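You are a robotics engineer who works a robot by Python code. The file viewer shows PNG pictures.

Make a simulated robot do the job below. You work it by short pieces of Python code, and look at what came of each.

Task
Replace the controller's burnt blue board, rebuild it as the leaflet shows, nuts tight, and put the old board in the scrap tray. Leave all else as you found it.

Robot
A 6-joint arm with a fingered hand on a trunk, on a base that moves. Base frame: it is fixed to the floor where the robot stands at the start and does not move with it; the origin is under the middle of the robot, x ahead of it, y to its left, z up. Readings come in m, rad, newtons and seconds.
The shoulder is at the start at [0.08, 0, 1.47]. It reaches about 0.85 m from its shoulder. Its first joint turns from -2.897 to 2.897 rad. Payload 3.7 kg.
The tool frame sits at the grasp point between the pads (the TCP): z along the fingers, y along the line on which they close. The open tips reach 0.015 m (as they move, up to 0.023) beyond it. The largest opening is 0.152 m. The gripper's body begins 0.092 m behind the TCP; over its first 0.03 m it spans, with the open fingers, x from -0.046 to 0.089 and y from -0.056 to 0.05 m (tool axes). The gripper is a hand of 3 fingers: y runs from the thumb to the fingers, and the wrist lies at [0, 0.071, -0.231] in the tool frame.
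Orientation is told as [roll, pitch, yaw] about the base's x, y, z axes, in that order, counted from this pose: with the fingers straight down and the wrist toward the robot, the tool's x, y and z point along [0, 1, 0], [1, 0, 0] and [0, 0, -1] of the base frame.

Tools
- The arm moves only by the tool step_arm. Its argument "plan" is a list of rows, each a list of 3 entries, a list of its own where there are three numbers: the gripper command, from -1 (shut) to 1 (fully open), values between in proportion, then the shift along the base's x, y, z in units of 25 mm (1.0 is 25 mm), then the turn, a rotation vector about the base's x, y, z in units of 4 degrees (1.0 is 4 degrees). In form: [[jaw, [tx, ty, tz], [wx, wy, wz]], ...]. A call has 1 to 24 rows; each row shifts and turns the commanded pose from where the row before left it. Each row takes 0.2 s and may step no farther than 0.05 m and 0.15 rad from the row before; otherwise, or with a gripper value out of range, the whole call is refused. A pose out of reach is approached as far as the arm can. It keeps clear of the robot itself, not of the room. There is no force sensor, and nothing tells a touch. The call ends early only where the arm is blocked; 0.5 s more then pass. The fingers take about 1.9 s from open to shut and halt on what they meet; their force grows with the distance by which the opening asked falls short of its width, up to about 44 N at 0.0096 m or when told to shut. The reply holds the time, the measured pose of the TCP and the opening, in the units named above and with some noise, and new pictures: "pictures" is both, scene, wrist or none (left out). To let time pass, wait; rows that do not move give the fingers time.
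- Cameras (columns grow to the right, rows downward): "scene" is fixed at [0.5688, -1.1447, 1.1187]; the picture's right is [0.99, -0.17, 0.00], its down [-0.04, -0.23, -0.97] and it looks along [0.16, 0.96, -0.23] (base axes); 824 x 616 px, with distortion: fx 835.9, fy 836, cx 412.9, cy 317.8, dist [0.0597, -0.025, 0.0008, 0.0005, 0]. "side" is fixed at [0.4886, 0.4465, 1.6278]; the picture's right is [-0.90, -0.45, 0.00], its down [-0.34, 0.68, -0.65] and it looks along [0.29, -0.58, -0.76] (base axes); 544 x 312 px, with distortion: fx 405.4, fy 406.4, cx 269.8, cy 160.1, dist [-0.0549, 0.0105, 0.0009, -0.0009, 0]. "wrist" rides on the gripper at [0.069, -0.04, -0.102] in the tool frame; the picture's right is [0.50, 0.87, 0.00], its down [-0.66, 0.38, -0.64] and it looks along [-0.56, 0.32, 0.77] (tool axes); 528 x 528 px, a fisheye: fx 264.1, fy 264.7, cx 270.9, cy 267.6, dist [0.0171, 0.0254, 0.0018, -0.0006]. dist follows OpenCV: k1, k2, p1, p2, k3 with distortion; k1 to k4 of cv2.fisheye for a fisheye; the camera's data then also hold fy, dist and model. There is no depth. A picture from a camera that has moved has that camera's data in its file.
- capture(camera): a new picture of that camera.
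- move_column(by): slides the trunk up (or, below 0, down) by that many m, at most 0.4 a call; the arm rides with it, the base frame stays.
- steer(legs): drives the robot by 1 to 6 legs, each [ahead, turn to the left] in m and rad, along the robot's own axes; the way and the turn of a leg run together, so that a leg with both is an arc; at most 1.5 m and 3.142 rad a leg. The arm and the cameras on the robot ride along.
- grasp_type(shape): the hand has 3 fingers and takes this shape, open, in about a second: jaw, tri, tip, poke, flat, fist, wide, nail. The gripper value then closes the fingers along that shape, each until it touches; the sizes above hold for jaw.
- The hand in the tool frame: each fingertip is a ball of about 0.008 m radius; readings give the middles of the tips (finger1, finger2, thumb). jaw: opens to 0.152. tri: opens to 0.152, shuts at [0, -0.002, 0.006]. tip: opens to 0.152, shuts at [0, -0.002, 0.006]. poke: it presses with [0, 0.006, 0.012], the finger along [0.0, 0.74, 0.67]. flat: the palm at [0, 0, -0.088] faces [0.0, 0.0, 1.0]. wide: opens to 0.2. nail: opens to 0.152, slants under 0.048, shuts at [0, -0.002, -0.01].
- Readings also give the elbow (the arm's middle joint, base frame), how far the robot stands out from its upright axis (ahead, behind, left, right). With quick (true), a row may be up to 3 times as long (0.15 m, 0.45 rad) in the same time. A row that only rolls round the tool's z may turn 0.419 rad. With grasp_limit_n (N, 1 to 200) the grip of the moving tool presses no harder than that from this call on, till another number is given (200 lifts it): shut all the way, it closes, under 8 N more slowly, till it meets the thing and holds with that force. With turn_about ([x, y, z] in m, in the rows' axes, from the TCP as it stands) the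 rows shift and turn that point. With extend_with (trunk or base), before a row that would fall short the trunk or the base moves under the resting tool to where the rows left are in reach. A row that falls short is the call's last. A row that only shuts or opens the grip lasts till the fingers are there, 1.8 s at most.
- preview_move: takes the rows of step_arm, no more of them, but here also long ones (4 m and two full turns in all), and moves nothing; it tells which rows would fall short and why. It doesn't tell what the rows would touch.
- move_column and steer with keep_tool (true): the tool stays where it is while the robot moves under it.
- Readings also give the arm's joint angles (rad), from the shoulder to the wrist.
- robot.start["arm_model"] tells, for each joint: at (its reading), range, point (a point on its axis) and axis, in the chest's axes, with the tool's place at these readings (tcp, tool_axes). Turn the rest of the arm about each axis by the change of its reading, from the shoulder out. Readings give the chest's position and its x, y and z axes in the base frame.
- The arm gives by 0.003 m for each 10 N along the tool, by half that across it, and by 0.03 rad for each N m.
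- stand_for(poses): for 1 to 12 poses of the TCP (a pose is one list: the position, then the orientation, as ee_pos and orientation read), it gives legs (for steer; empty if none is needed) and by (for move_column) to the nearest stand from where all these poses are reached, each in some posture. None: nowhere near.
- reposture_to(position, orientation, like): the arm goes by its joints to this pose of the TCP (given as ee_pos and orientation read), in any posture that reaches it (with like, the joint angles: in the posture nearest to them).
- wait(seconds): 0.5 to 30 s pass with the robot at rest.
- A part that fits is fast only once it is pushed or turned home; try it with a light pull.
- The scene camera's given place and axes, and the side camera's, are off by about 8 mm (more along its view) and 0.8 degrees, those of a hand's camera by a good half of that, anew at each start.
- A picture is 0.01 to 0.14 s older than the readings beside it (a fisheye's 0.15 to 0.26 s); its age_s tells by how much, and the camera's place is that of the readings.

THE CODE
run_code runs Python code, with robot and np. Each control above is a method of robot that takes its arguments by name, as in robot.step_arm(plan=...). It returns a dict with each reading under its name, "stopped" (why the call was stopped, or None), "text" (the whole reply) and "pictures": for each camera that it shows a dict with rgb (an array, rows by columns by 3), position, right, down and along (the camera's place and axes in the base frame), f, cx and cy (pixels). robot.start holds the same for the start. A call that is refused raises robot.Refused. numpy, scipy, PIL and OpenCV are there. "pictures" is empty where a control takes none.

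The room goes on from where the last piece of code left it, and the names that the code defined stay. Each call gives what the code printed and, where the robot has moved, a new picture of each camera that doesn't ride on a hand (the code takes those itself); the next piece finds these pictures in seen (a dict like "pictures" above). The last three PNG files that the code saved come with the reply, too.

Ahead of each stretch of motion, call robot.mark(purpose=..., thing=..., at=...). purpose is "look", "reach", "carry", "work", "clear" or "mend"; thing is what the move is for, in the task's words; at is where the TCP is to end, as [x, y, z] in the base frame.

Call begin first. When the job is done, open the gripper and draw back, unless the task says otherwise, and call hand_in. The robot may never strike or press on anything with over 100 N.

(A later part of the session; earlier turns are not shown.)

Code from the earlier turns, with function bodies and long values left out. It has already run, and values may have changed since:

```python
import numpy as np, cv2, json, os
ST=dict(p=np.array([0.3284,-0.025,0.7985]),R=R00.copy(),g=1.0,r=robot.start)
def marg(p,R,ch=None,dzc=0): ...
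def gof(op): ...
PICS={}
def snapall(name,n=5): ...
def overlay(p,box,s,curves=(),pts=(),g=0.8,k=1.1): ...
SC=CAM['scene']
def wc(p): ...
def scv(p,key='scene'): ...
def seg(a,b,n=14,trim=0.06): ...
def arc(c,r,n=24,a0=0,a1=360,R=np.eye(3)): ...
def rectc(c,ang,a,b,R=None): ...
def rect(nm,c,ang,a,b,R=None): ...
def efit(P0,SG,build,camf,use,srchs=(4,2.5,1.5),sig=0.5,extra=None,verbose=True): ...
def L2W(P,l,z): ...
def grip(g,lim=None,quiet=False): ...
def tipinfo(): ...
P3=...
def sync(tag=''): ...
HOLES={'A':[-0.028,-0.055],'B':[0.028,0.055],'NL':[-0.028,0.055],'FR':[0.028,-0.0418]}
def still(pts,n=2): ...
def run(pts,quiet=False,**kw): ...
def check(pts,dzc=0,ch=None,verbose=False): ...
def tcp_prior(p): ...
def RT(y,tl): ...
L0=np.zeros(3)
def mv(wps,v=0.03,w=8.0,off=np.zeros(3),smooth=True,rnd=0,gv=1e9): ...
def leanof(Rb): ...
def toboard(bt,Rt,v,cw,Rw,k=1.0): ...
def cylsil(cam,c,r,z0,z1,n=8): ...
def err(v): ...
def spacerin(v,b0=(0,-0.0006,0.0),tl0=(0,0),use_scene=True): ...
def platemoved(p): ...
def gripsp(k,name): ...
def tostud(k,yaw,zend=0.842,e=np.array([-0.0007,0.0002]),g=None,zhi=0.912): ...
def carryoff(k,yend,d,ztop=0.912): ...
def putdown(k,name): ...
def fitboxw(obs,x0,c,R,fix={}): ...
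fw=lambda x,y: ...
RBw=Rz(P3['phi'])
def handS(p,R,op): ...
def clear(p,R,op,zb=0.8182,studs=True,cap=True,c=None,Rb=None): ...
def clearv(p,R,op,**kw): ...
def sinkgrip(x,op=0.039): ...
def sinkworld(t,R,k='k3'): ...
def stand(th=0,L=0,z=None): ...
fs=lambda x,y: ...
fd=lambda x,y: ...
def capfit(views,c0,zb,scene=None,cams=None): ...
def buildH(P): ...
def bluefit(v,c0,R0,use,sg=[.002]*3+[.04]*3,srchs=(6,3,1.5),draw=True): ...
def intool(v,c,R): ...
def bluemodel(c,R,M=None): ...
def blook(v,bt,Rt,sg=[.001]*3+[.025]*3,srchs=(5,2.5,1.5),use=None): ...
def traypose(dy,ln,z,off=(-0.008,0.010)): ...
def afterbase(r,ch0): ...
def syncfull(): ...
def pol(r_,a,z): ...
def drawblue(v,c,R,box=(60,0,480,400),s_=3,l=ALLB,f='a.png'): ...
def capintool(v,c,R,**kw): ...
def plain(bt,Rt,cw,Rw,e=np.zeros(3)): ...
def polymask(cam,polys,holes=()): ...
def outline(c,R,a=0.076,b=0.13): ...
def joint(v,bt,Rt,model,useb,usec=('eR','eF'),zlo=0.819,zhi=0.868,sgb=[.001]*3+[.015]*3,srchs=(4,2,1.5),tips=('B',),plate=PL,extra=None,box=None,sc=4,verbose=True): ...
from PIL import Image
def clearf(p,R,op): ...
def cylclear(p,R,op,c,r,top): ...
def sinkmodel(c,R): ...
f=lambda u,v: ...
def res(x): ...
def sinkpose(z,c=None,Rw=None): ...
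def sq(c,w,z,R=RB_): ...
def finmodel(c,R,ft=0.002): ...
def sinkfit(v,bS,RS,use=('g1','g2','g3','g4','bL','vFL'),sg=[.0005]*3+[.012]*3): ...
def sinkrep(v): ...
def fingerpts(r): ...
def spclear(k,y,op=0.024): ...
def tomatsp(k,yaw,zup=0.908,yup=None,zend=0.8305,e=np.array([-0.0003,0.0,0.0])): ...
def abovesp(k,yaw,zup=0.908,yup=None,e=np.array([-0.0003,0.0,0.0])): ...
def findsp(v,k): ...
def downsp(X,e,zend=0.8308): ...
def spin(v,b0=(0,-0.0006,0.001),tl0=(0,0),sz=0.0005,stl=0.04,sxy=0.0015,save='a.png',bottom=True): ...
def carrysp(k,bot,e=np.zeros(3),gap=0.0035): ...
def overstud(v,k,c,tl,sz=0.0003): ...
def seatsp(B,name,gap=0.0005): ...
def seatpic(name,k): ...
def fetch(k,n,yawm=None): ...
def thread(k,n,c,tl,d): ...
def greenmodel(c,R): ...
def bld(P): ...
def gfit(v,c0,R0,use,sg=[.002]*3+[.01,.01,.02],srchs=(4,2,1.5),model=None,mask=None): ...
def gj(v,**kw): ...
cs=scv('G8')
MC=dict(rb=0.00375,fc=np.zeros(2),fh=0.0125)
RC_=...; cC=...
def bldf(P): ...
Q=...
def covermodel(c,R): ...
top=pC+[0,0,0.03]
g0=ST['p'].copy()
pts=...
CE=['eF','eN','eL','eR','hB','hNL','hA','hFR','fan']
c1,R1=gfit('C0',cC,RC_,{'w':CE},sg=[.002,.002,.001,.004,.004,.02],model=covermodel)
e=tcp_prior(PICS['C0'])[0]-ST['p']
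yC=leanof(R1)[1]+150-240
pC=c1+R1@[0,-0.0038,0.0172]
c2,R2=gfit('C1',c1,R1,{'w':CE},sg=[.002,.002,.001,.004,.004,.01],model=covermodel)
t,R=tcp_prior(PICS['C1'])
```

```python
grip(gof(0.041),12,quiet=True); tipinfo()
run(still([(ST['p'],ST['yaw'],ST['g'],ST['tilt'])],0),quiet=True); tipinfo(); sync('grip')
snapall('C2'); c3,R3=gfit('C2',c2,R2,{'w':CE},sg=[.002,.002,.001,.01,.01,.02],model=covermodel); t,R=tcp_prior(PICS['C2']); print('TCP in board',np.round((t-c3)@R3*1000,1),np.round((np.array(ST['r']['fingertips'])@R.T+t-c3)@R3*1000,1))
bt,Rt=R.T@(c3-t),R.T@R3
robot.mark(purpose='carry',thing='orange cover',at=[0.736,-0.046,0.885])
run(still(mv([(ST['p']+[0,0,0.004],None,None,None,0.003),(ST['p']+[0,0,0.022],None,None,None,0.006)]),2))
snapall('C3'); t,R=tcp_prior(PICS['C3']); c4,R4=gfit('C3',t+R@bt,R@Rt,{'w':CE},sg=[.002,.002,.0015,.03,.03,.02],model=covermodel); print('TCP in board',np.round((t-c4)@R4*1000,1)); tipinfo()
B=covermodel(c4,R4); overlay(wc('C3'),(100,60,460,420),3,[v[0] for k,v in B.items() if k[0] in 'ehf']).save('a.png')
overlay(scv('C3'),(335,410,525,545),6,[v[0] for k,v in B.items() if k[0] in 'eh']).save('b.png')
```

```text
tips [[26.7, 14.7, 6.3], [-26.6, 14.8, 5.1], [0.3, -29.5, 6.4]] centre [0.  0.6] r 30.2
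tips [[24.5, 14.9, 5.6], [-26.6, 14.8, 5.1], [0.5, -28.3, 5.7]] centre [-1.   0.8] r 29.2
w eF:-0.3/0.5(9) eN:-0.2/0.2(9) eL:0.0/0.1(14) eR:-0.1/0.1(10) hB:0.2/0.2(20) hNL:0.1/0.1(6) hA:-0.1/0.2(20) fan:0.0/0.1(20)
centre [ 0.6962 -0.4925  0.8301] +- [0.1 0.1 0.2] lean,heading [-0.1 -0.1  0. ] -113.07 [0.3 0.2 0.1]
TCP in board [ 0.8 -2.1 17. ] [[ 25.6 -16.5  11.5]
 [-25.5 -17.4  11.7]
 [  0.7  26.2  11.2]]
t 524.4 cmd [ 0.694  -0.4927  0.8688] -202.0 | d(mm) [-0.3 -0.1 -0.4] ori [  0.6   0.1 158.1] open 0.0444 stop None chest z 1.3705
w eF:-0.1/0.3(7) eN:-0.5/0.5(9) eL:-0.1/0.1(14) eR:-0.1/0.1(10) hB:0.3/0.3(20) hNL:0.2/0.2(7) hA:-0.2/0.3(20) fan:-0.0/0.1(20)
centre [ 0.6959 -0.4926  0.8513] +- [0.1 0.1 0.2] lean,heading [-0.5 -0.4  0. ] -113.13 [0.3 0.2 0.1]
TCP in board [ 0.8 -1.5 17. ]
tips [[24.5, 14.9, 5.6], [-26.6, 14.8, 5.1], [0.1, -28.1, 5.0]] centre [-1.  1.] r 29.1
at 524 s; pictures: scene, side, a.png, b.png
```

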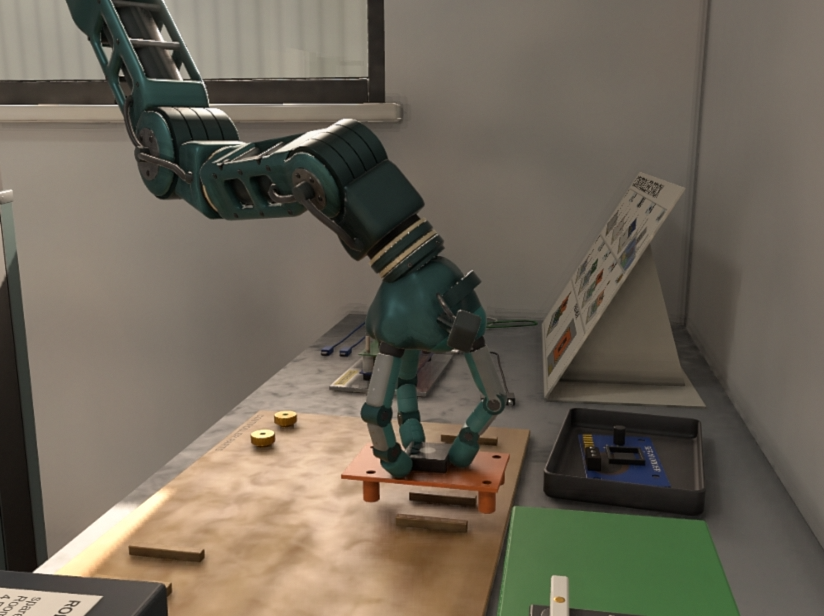

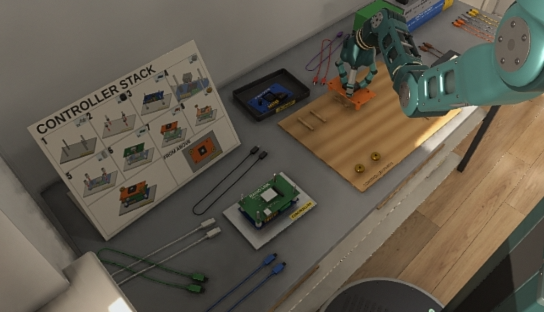

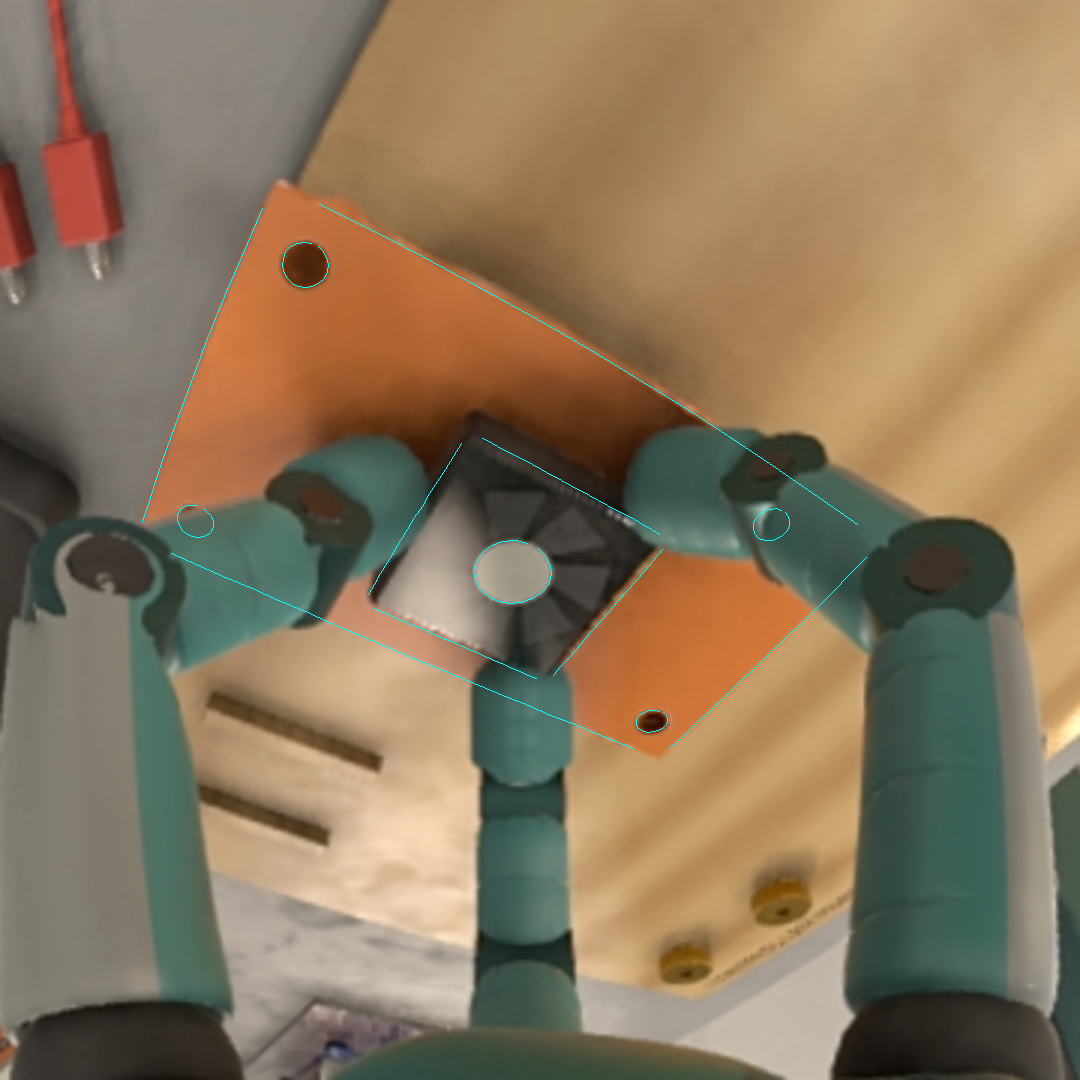

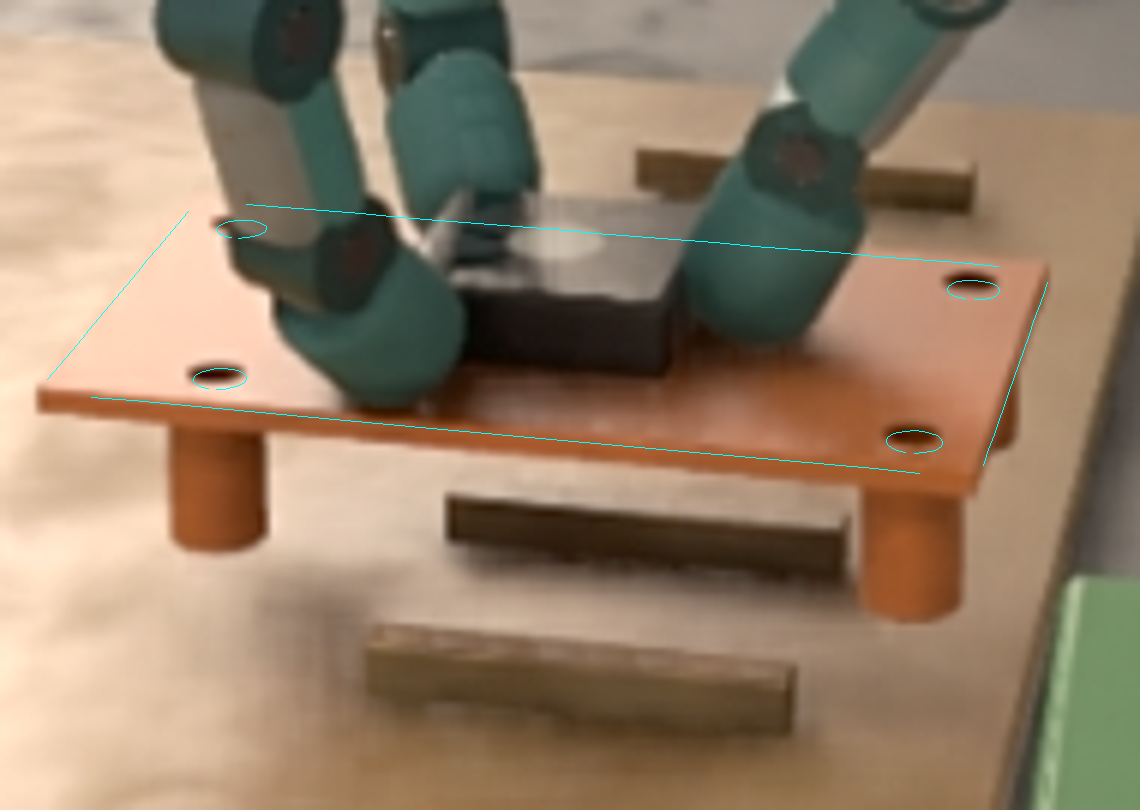

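```python
t,R=tcp_prior(PICS['C3']); bt,Rt=R.T@(c4-t),R.T@R4; print(bt)
p,y,l=plain(bt,Rt,L2W(P3,[0,0],0.9065),RBw,e=np.array([0.0003,0.0,0.0008])); print(p,y,l)
p1=ST['p']; y0=ST['yaw']
pts=mv([(np.r_[(p1*0.9+p*0.1)[:2],0.895],y0+6,None,None,0.022),(np.r_[(p1*0.5+p*0.5)[:2],0.932],y0+(y-y0)*0.45,None,l*0.5,0.03),(np.r_[p[:2]-[0,0.012],0.932],y-2,None,l,0.028),(p,y,None,l,0.008)],rnd=0.7,w=6)
print(len(pts),check(pts))
for x in pts: print(np.round(x[0],4),round(x[1],1),round(marg(x[0],RT(x[1],x[3]))[1],2))
assert check(pts)>0.05
run(still(pts,3)); sync()
snapall('C4'); CB=['eF','eN','eL','eR','hB','hA','fan']
bt,Rt,o=joint('C4',bt,Rt,covermodel,CB,usec=('eR','hA','hFR','lA','lFR'),zlo=0.846,box=(120,80,450,350),sc=4,tips=())
```

```text
[-0.0008 -0.0016  0.017 ]
[ 0.7369 -0.044   0.9227] -111.41351717730313 [-0.4445  0.1114  0.    ]
20 0.109
[ 0.695  -0.4826  0.8747] -200.7 0.57
[ 0.6967 -0.4643  0.8854] -198.2 0.56
[ 0.6987 -0.4434  0.8948] -195.0 0.56
[ 0.7013 -0.4167  0.9014] -190.0 0.59
[ 0.704  -0.3884  0.9072] -184.5 0.54
[ 0.7067 -0.3601  0.9131] -179.0 0.47
[ 0.7094 -0.3318  0.9189] -173.5 0.41
[ 0.7121 -0.3035  0.9247] -168.1 0.35
[ 0.7148 -0.2755  0.93  ] -162.5 0.3
[ 0.7175 -0.2488  0.932 ] -156.9 0.26
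[ 0.7201 -0.2231  0.932 ] -151.1 0.23
[ 0.7227 -0.1973  0.932 ] -145.2 0.21
[ 0.7253 -0.1715  0.932 ] -139.4 0.18
[ 0.7279 -0.1458  0.932 ] -133.6 0.16
[ 0.7305 -0.12    0.932 ] -127.8 0.14
[ 0.7331 -0.0942  0.932 ] -122.0 0.12
[ 0.7356 -0.0691  0.9318] -116.4 0.11
[ 0.7369 -0.0533  0.9294] -113.0 0.11
[ 0.7369 -0.0467  0.9248] -111.9 0.12
[ 0.7369 -0.044   0.9227] -111.4 0.13
t 529.5 cmd [ 0.7369 -0.044   0.9227] -111.4 | d(mm) [ 0.2  0.4 -0.5] ori [   0.7    0.2 -111.4] open 0.0442 stop None chest z 1.3705
sync  [ 0.6 -0.1 -0.6]
env _pF:-0.0/0.1(20) _pR:-0.1/0.1(3) _pL:-0.0/0.1(14) _stB:-0.1/0.2(8) _stFR:0.1/0.1(7)
w eF:-0.2/0.3(6) eN:-0.2/0.2(10) eL:0.0/0.2(13) eR:-0.1/0.1(10) hB:0.3/0.3(20) hA:0.1/0.2(20) fan:0.1/0.1(20)
c eR:-0.0/0.1(14) hA:-0.2/0.3(20) hFR:-0.3/0.4(20) lA:-0.1/0.1(10) lFR:0.1/0.3(10)
C4 true-cmd [-0.3  0.   0.7] +- [0.2 0.3 0.3] | pitch 0.0 roll 0.5 | moved in hand [ 0.1 -0.  -0.2] [ 0.  -0.5 -0.1]
A[0.3, 0.1, 905.6] B[0.3, 0.1, 906.5] NL[0.3, 0.1, 906.5] FR[0.3, 0.1, 905.7] | shift mm [0.33 0.08] yaw 0.01
at 529 s; pictures: scene, side, a.png, b.png
```

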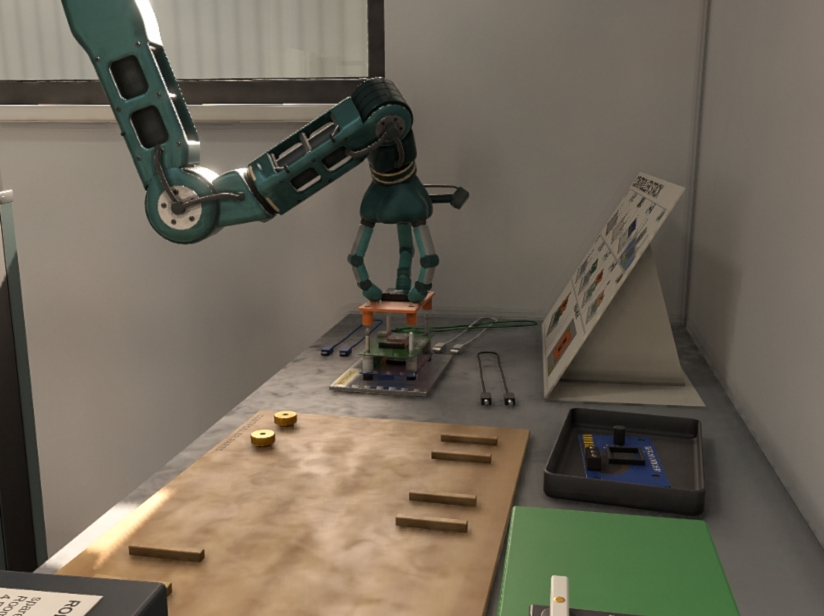

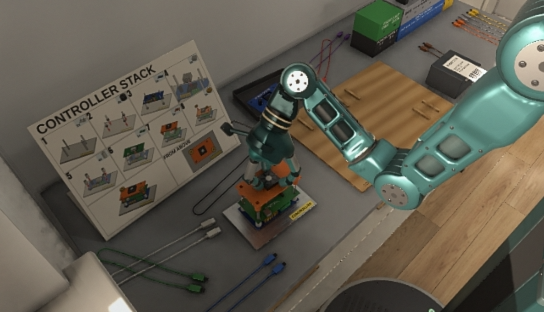

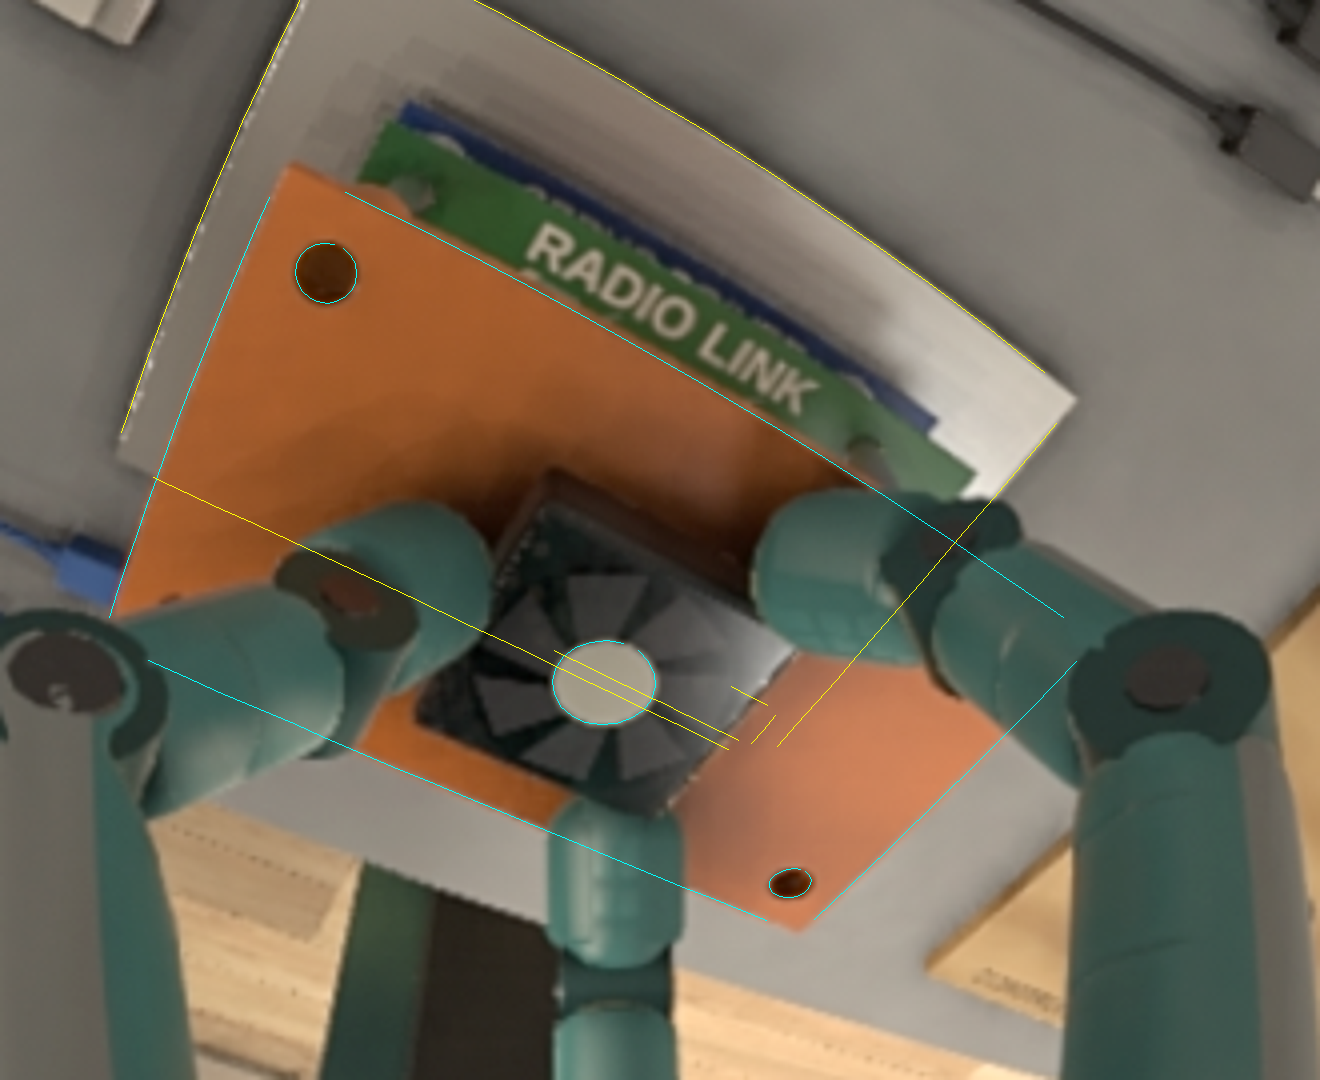

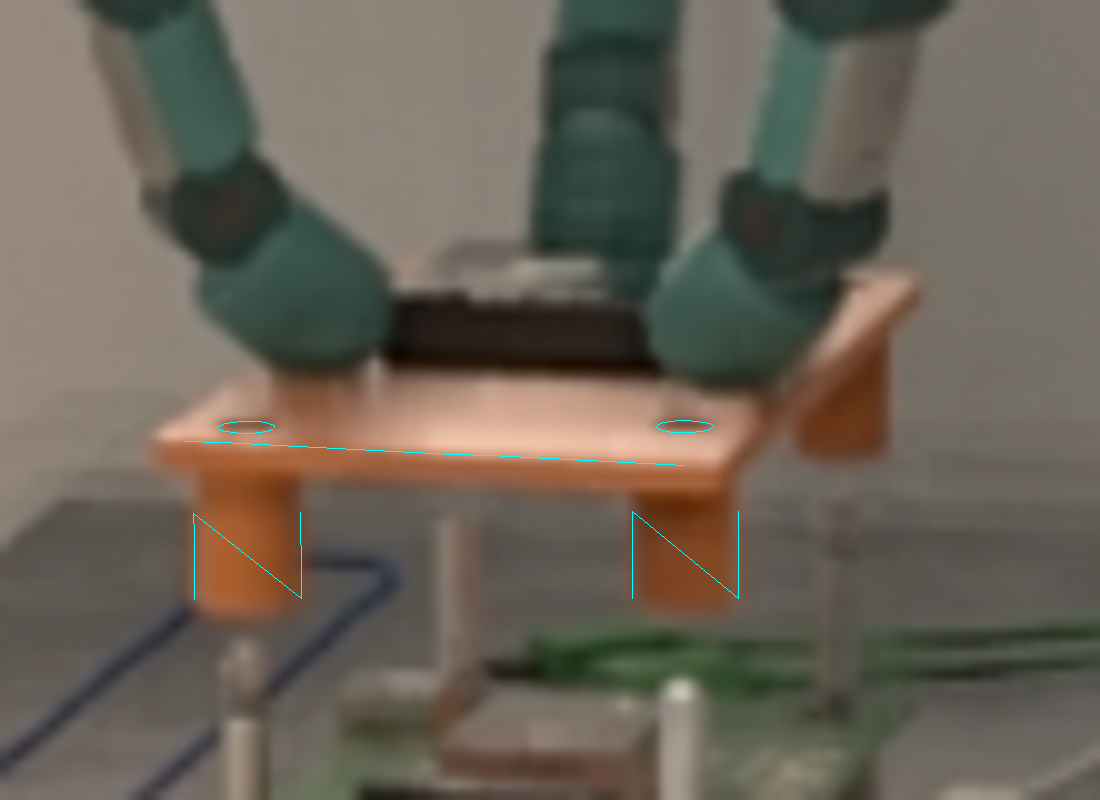

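```python
def cj(v,**kw):
    snapall(v); return joint(v,bt,Rt,covermodel,CB,usec=('eR','hA','hFR','lA','lFR'),zlo=0.846,box=(120,80,450,350),sc=4,tips=(),**kw)
p,y,l=toboard(bt,Rt,'C4',L2W(P3,[0,0],0.891),RBw); l=ST['tilt']+0.6*(l-ST['tilt']); print(p-ST['p'],y,l)
pm=np.r_[p[:2],ST['p'][2]-0.002]
run(still(mv([(pm,y,None,l,0.002),(p,y,None,l,0.0022)],smooth=False),2))
b_,R_,o=cj('C5',zhi=0.862)
```

```text
[-0.0003  0.0002 -0.0151] -111.41947407665431 [-0.6994  0.2337  0.    ]
t 531.8 cmd [ 0.7373 -0.0439  0.9071] -111.4 | d(mm) [-0.8  0.6  0.8] ori [   0.3   -0.4 -111.4] open 0.0434 stop None chest z 1.3705
env _pF:-0.0/0.1(20) _pR:0.0/0.0(3) _pL:-0.0/0.1(14) _stFR:0.1/0.1(1)
w eF:-0.5/0.6(7) eN:-0.4/0.4(10) eL:-0.1/0.2(14) eR:-0.1/0.1(10) hB:0.3/0.3(20) hA:-0.2/0.2(20) fan:0.0/0.1(20)
c eR:-0.0/0.1(14) hA:-0.0/0.4(19) hFR:-0.7/0.7(20) lA:-0.1/0.1(10) lFR:-0.0/0.2(10)
C5 true-cmd [-0.1  0.3  1. ] +- [0.3 0.4 0.3] | pitch -0.4 roll -0.6 | moved in hand [-0.1  0.   0.1] [-0.5 -0.  -0. ]
A[-0.1, 0.3, 891.9] B[-0.1, 0.3, 890.5] NL[-0.1, 0.3, 890.9] FR[-0.1, 0.3, 891.4] | shift mm [-0.1   0.28] yaw 0.02
at 532 s; pictures: scene, side, a.png, b.png
```

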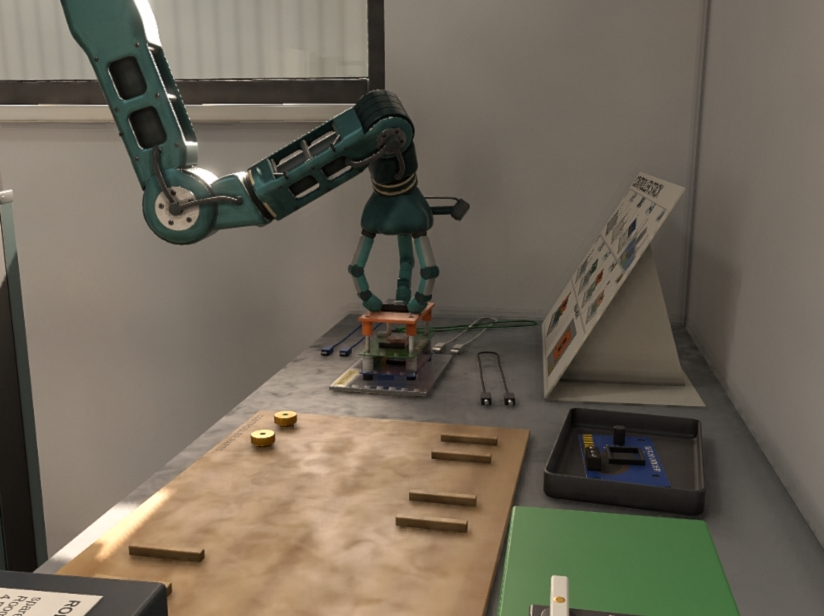

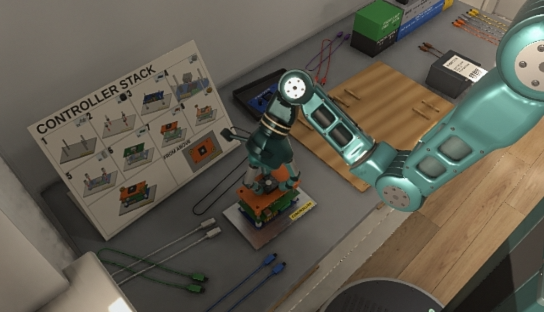

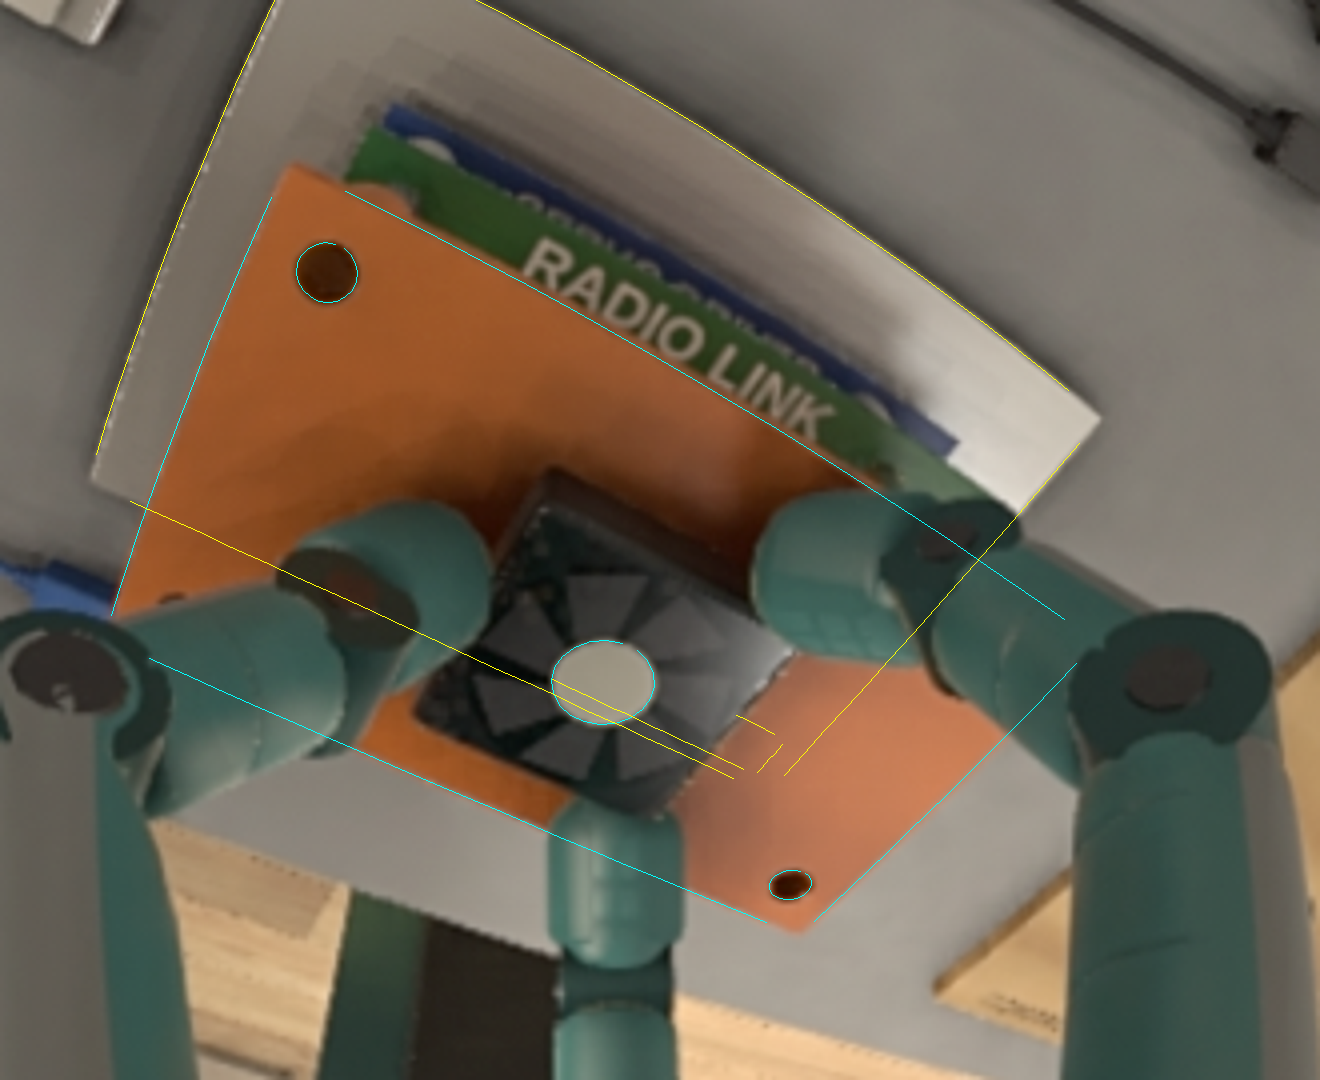

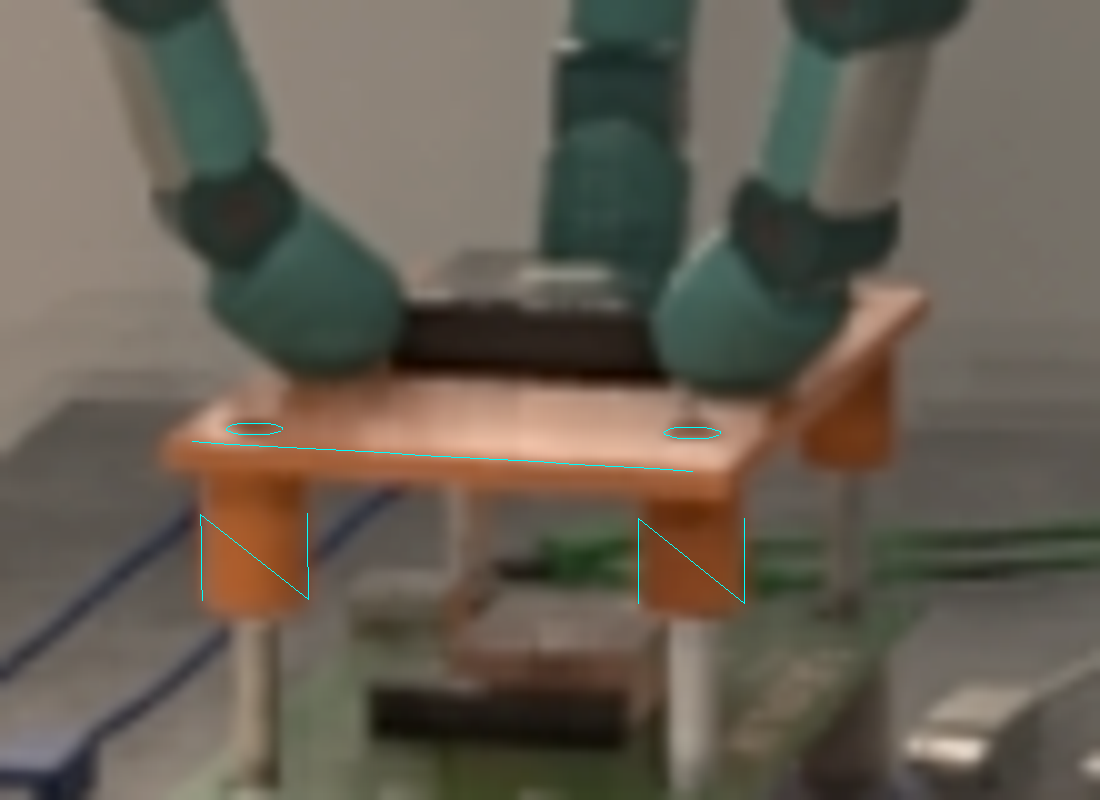

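```python
bt,Rt=b_,R_
p,y,l=toboard(bt,Rt,'C5',L2W(P3,[0,0],0.8685),RBw); l=ST['tilt']+0.6*(l-ST['tilt']); print(p-ST['p'],y,l)
run(still(mv([(np.r_[p[:2],ST['p'][2]-0.006],y,None,l,0.003),(p+[0,0,0.003],y,None,l,0.0045),(p,y,None,l,0.003)],smooth=False),2))
b_,R_,o=cj('C6',zhi=0.847)
```

```text
[-0.0002 -0.0004 -0.0227] -111.44584811247083 [-0.4806 -0.1068  0.    ]
t 534.1 cmd [ 0.7371 -0.0443  0.8844] -111.4 | d(mm) [ 0.  -0.2  0.4] ori [   0.7   -0.2 -111.5] open 0.0426 stop None chest z 1.3705
env _pF:-0.0/0.0(20) _pR:-0.0/0.0(3) _pN:-0.1/0.1(1) _pL:-0.0/0.1(14)
w eF:-0.2/0.4(5) eN:-0.2/0.2(10) eL:0.1/0.2(13) eR:-0.1/0.1(10) hB:-0.1/0.4(19) hA:-0.0/0.2(18) fan:0.0/0.1(20)
c eR:-0.1/0.2(14) hA:-0.7/0.7(19) hFR:0.0/0.1(20) lA:0.2/0.2(9) lFR:-0.7/0.9(10)
C6 true-cmd [ 0.2 -0.   1.1] +- [0.2 0.4 0.3] | pitch 0.8 roll 0.1 | moved in hand [-0.9  0.6  0.3] [ 0.5  0.8 -0.8]
A[0.3, -1.3, 867.8] B[-1.3, -0.5, 868.7] NL[-1.3, -1.3, 868.0] FR[0.1, -0.5, 868.5] | shift mm [-0.5 -0.9] yaw 0.83
at 534 s; pictures: scene, side, a.png, b.png
```

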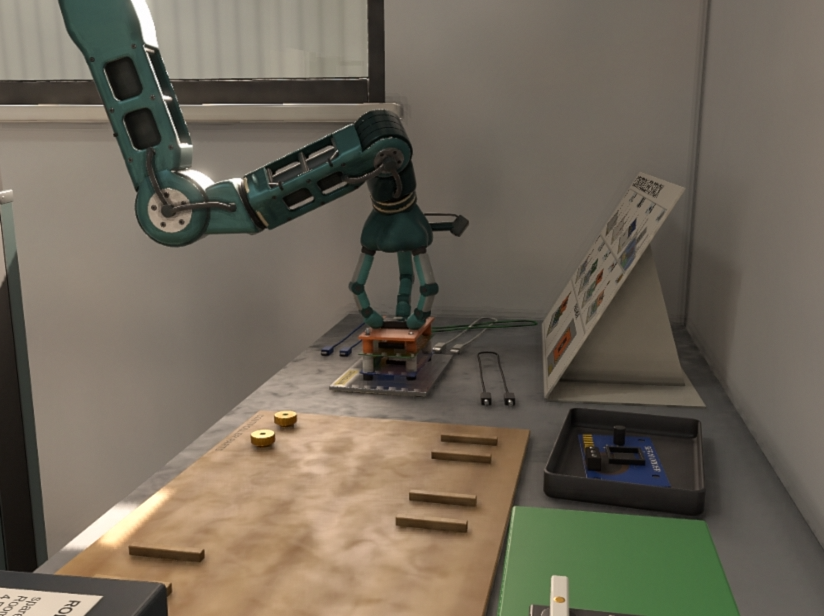

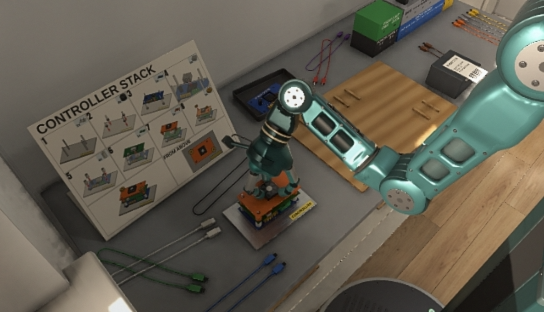

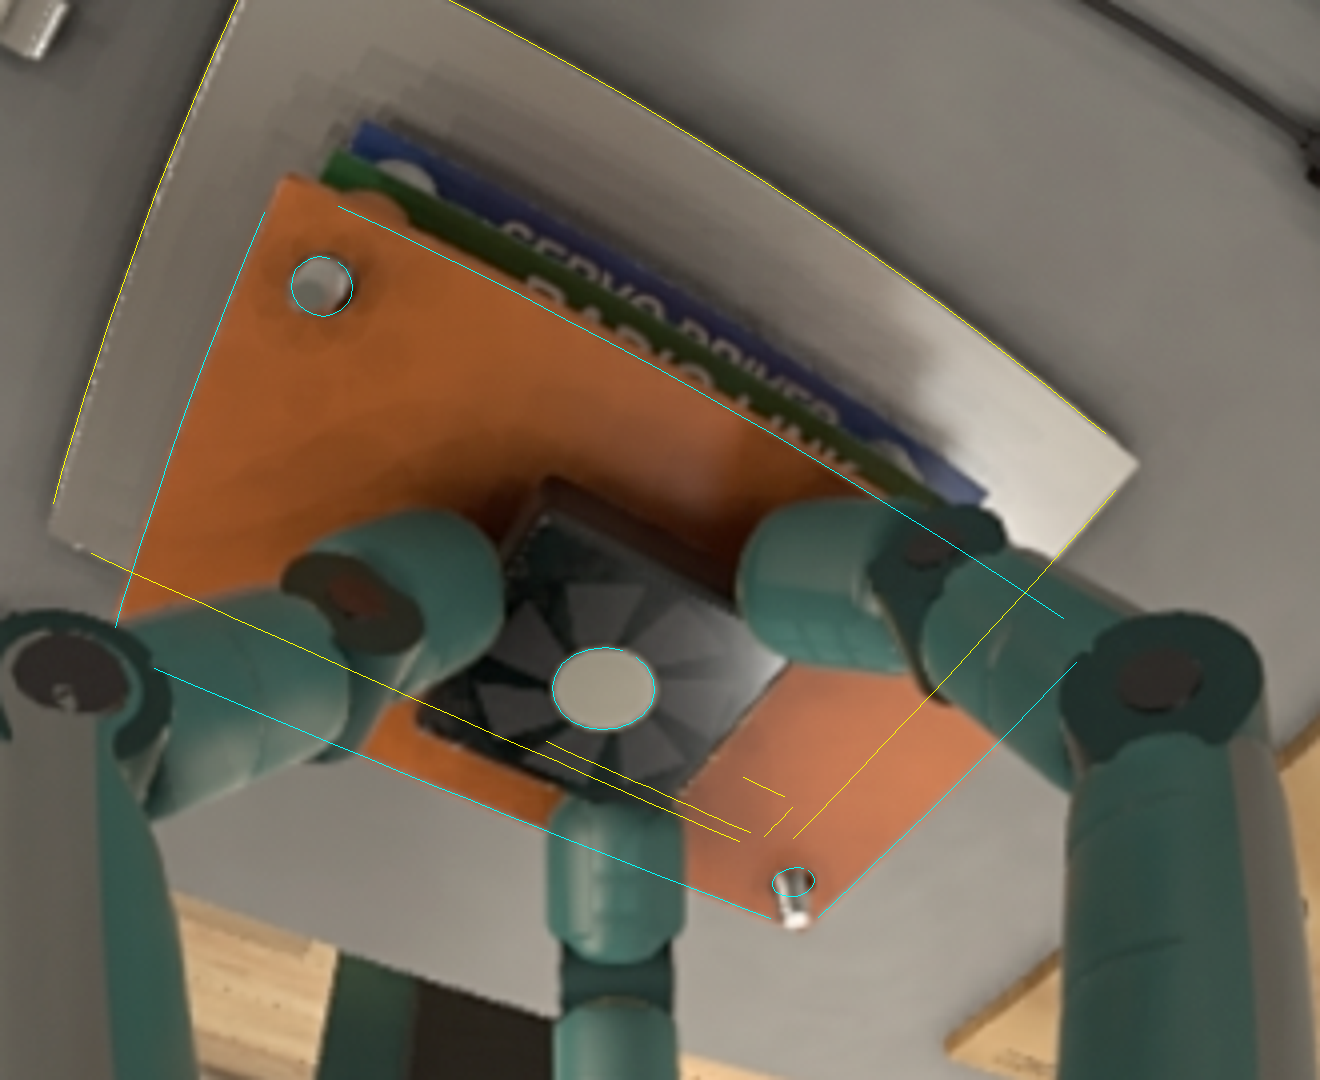

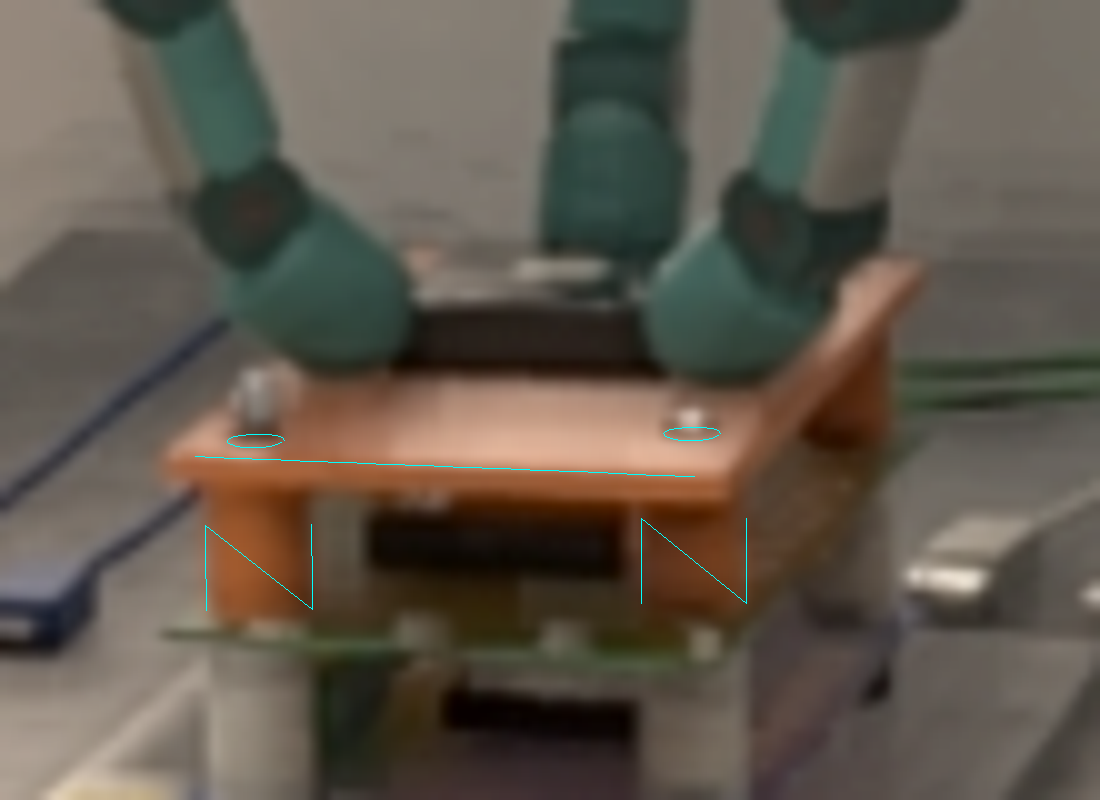

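```python
robot.mark(purpose='clear',thing='orange cover',at=[0.737,-0.044,0.91])
grip(gof(0.060),12); run([(ST['p'],ST['yaw'],ST['g'],ST['tilt'])],quiet=True)
b_,R_,o=cj('C7',zhi=0.847,sgb=[.0015]*3+[.02]*3)
Image.fromarray(PICS['a0']['rgb']).save('c.png') if False else None
print([ (k,'scene' in PICS[k]) for k in ['up','stand','a0','a1','b0','b1','c0','c1']])
```

```text
t 535.5 cmd [ 0.7371 -0.0443  0.8844] -111.4 | d(mm) [-0.4 -0.3  0.4] ori [   0.7   -0.2 -111.5] open 0.0591 stop None chest z 1.3705
env _pF:-0.0/0.1(20) _pR:-0.0/0.0(1) _pN:-0.2/0.2(1) _pL:0.0/0.0(14)
w eF:-0.4/0.4(5) eN:-0.0/0.1(11) eL:-0.1/0.2(12) eR:-0.1/0.1(12) hB:0.2/0.4(17) hA:0.3/0.5(17) fan:0.0/0.1(20)
c eR:-0.1/0.2(14) hA:-0.7/0.7(20) hFR:-0.2/0.2(20) lA:0.6/0.6(9) lFR:-0.6/0.6(10)
C7 true-cmd [-0.1  0.1  1.2] +- [0.2 0.4 0.4] | pitch 0.2 roll 0.2 | moved in hand [-0.2  0.7  1. ] [0.5 0.2 0.2]
A[-0.3, -1.0, 867.5] B[-0.0, -1.1, 867.9] NL[-0.0, -1.0, 867.8] FR[-0.2, -1.1, 867.7] | shift mm [-0.14 -1.03] yaw -0.14
[('up', False), ('stand', False), ('a0', True), ('a1', True), ('b0', True), ('b1', True), ('c0', True), ('c1', True)]
at 536 s; pictures: scene, side, a.png, b.png
```

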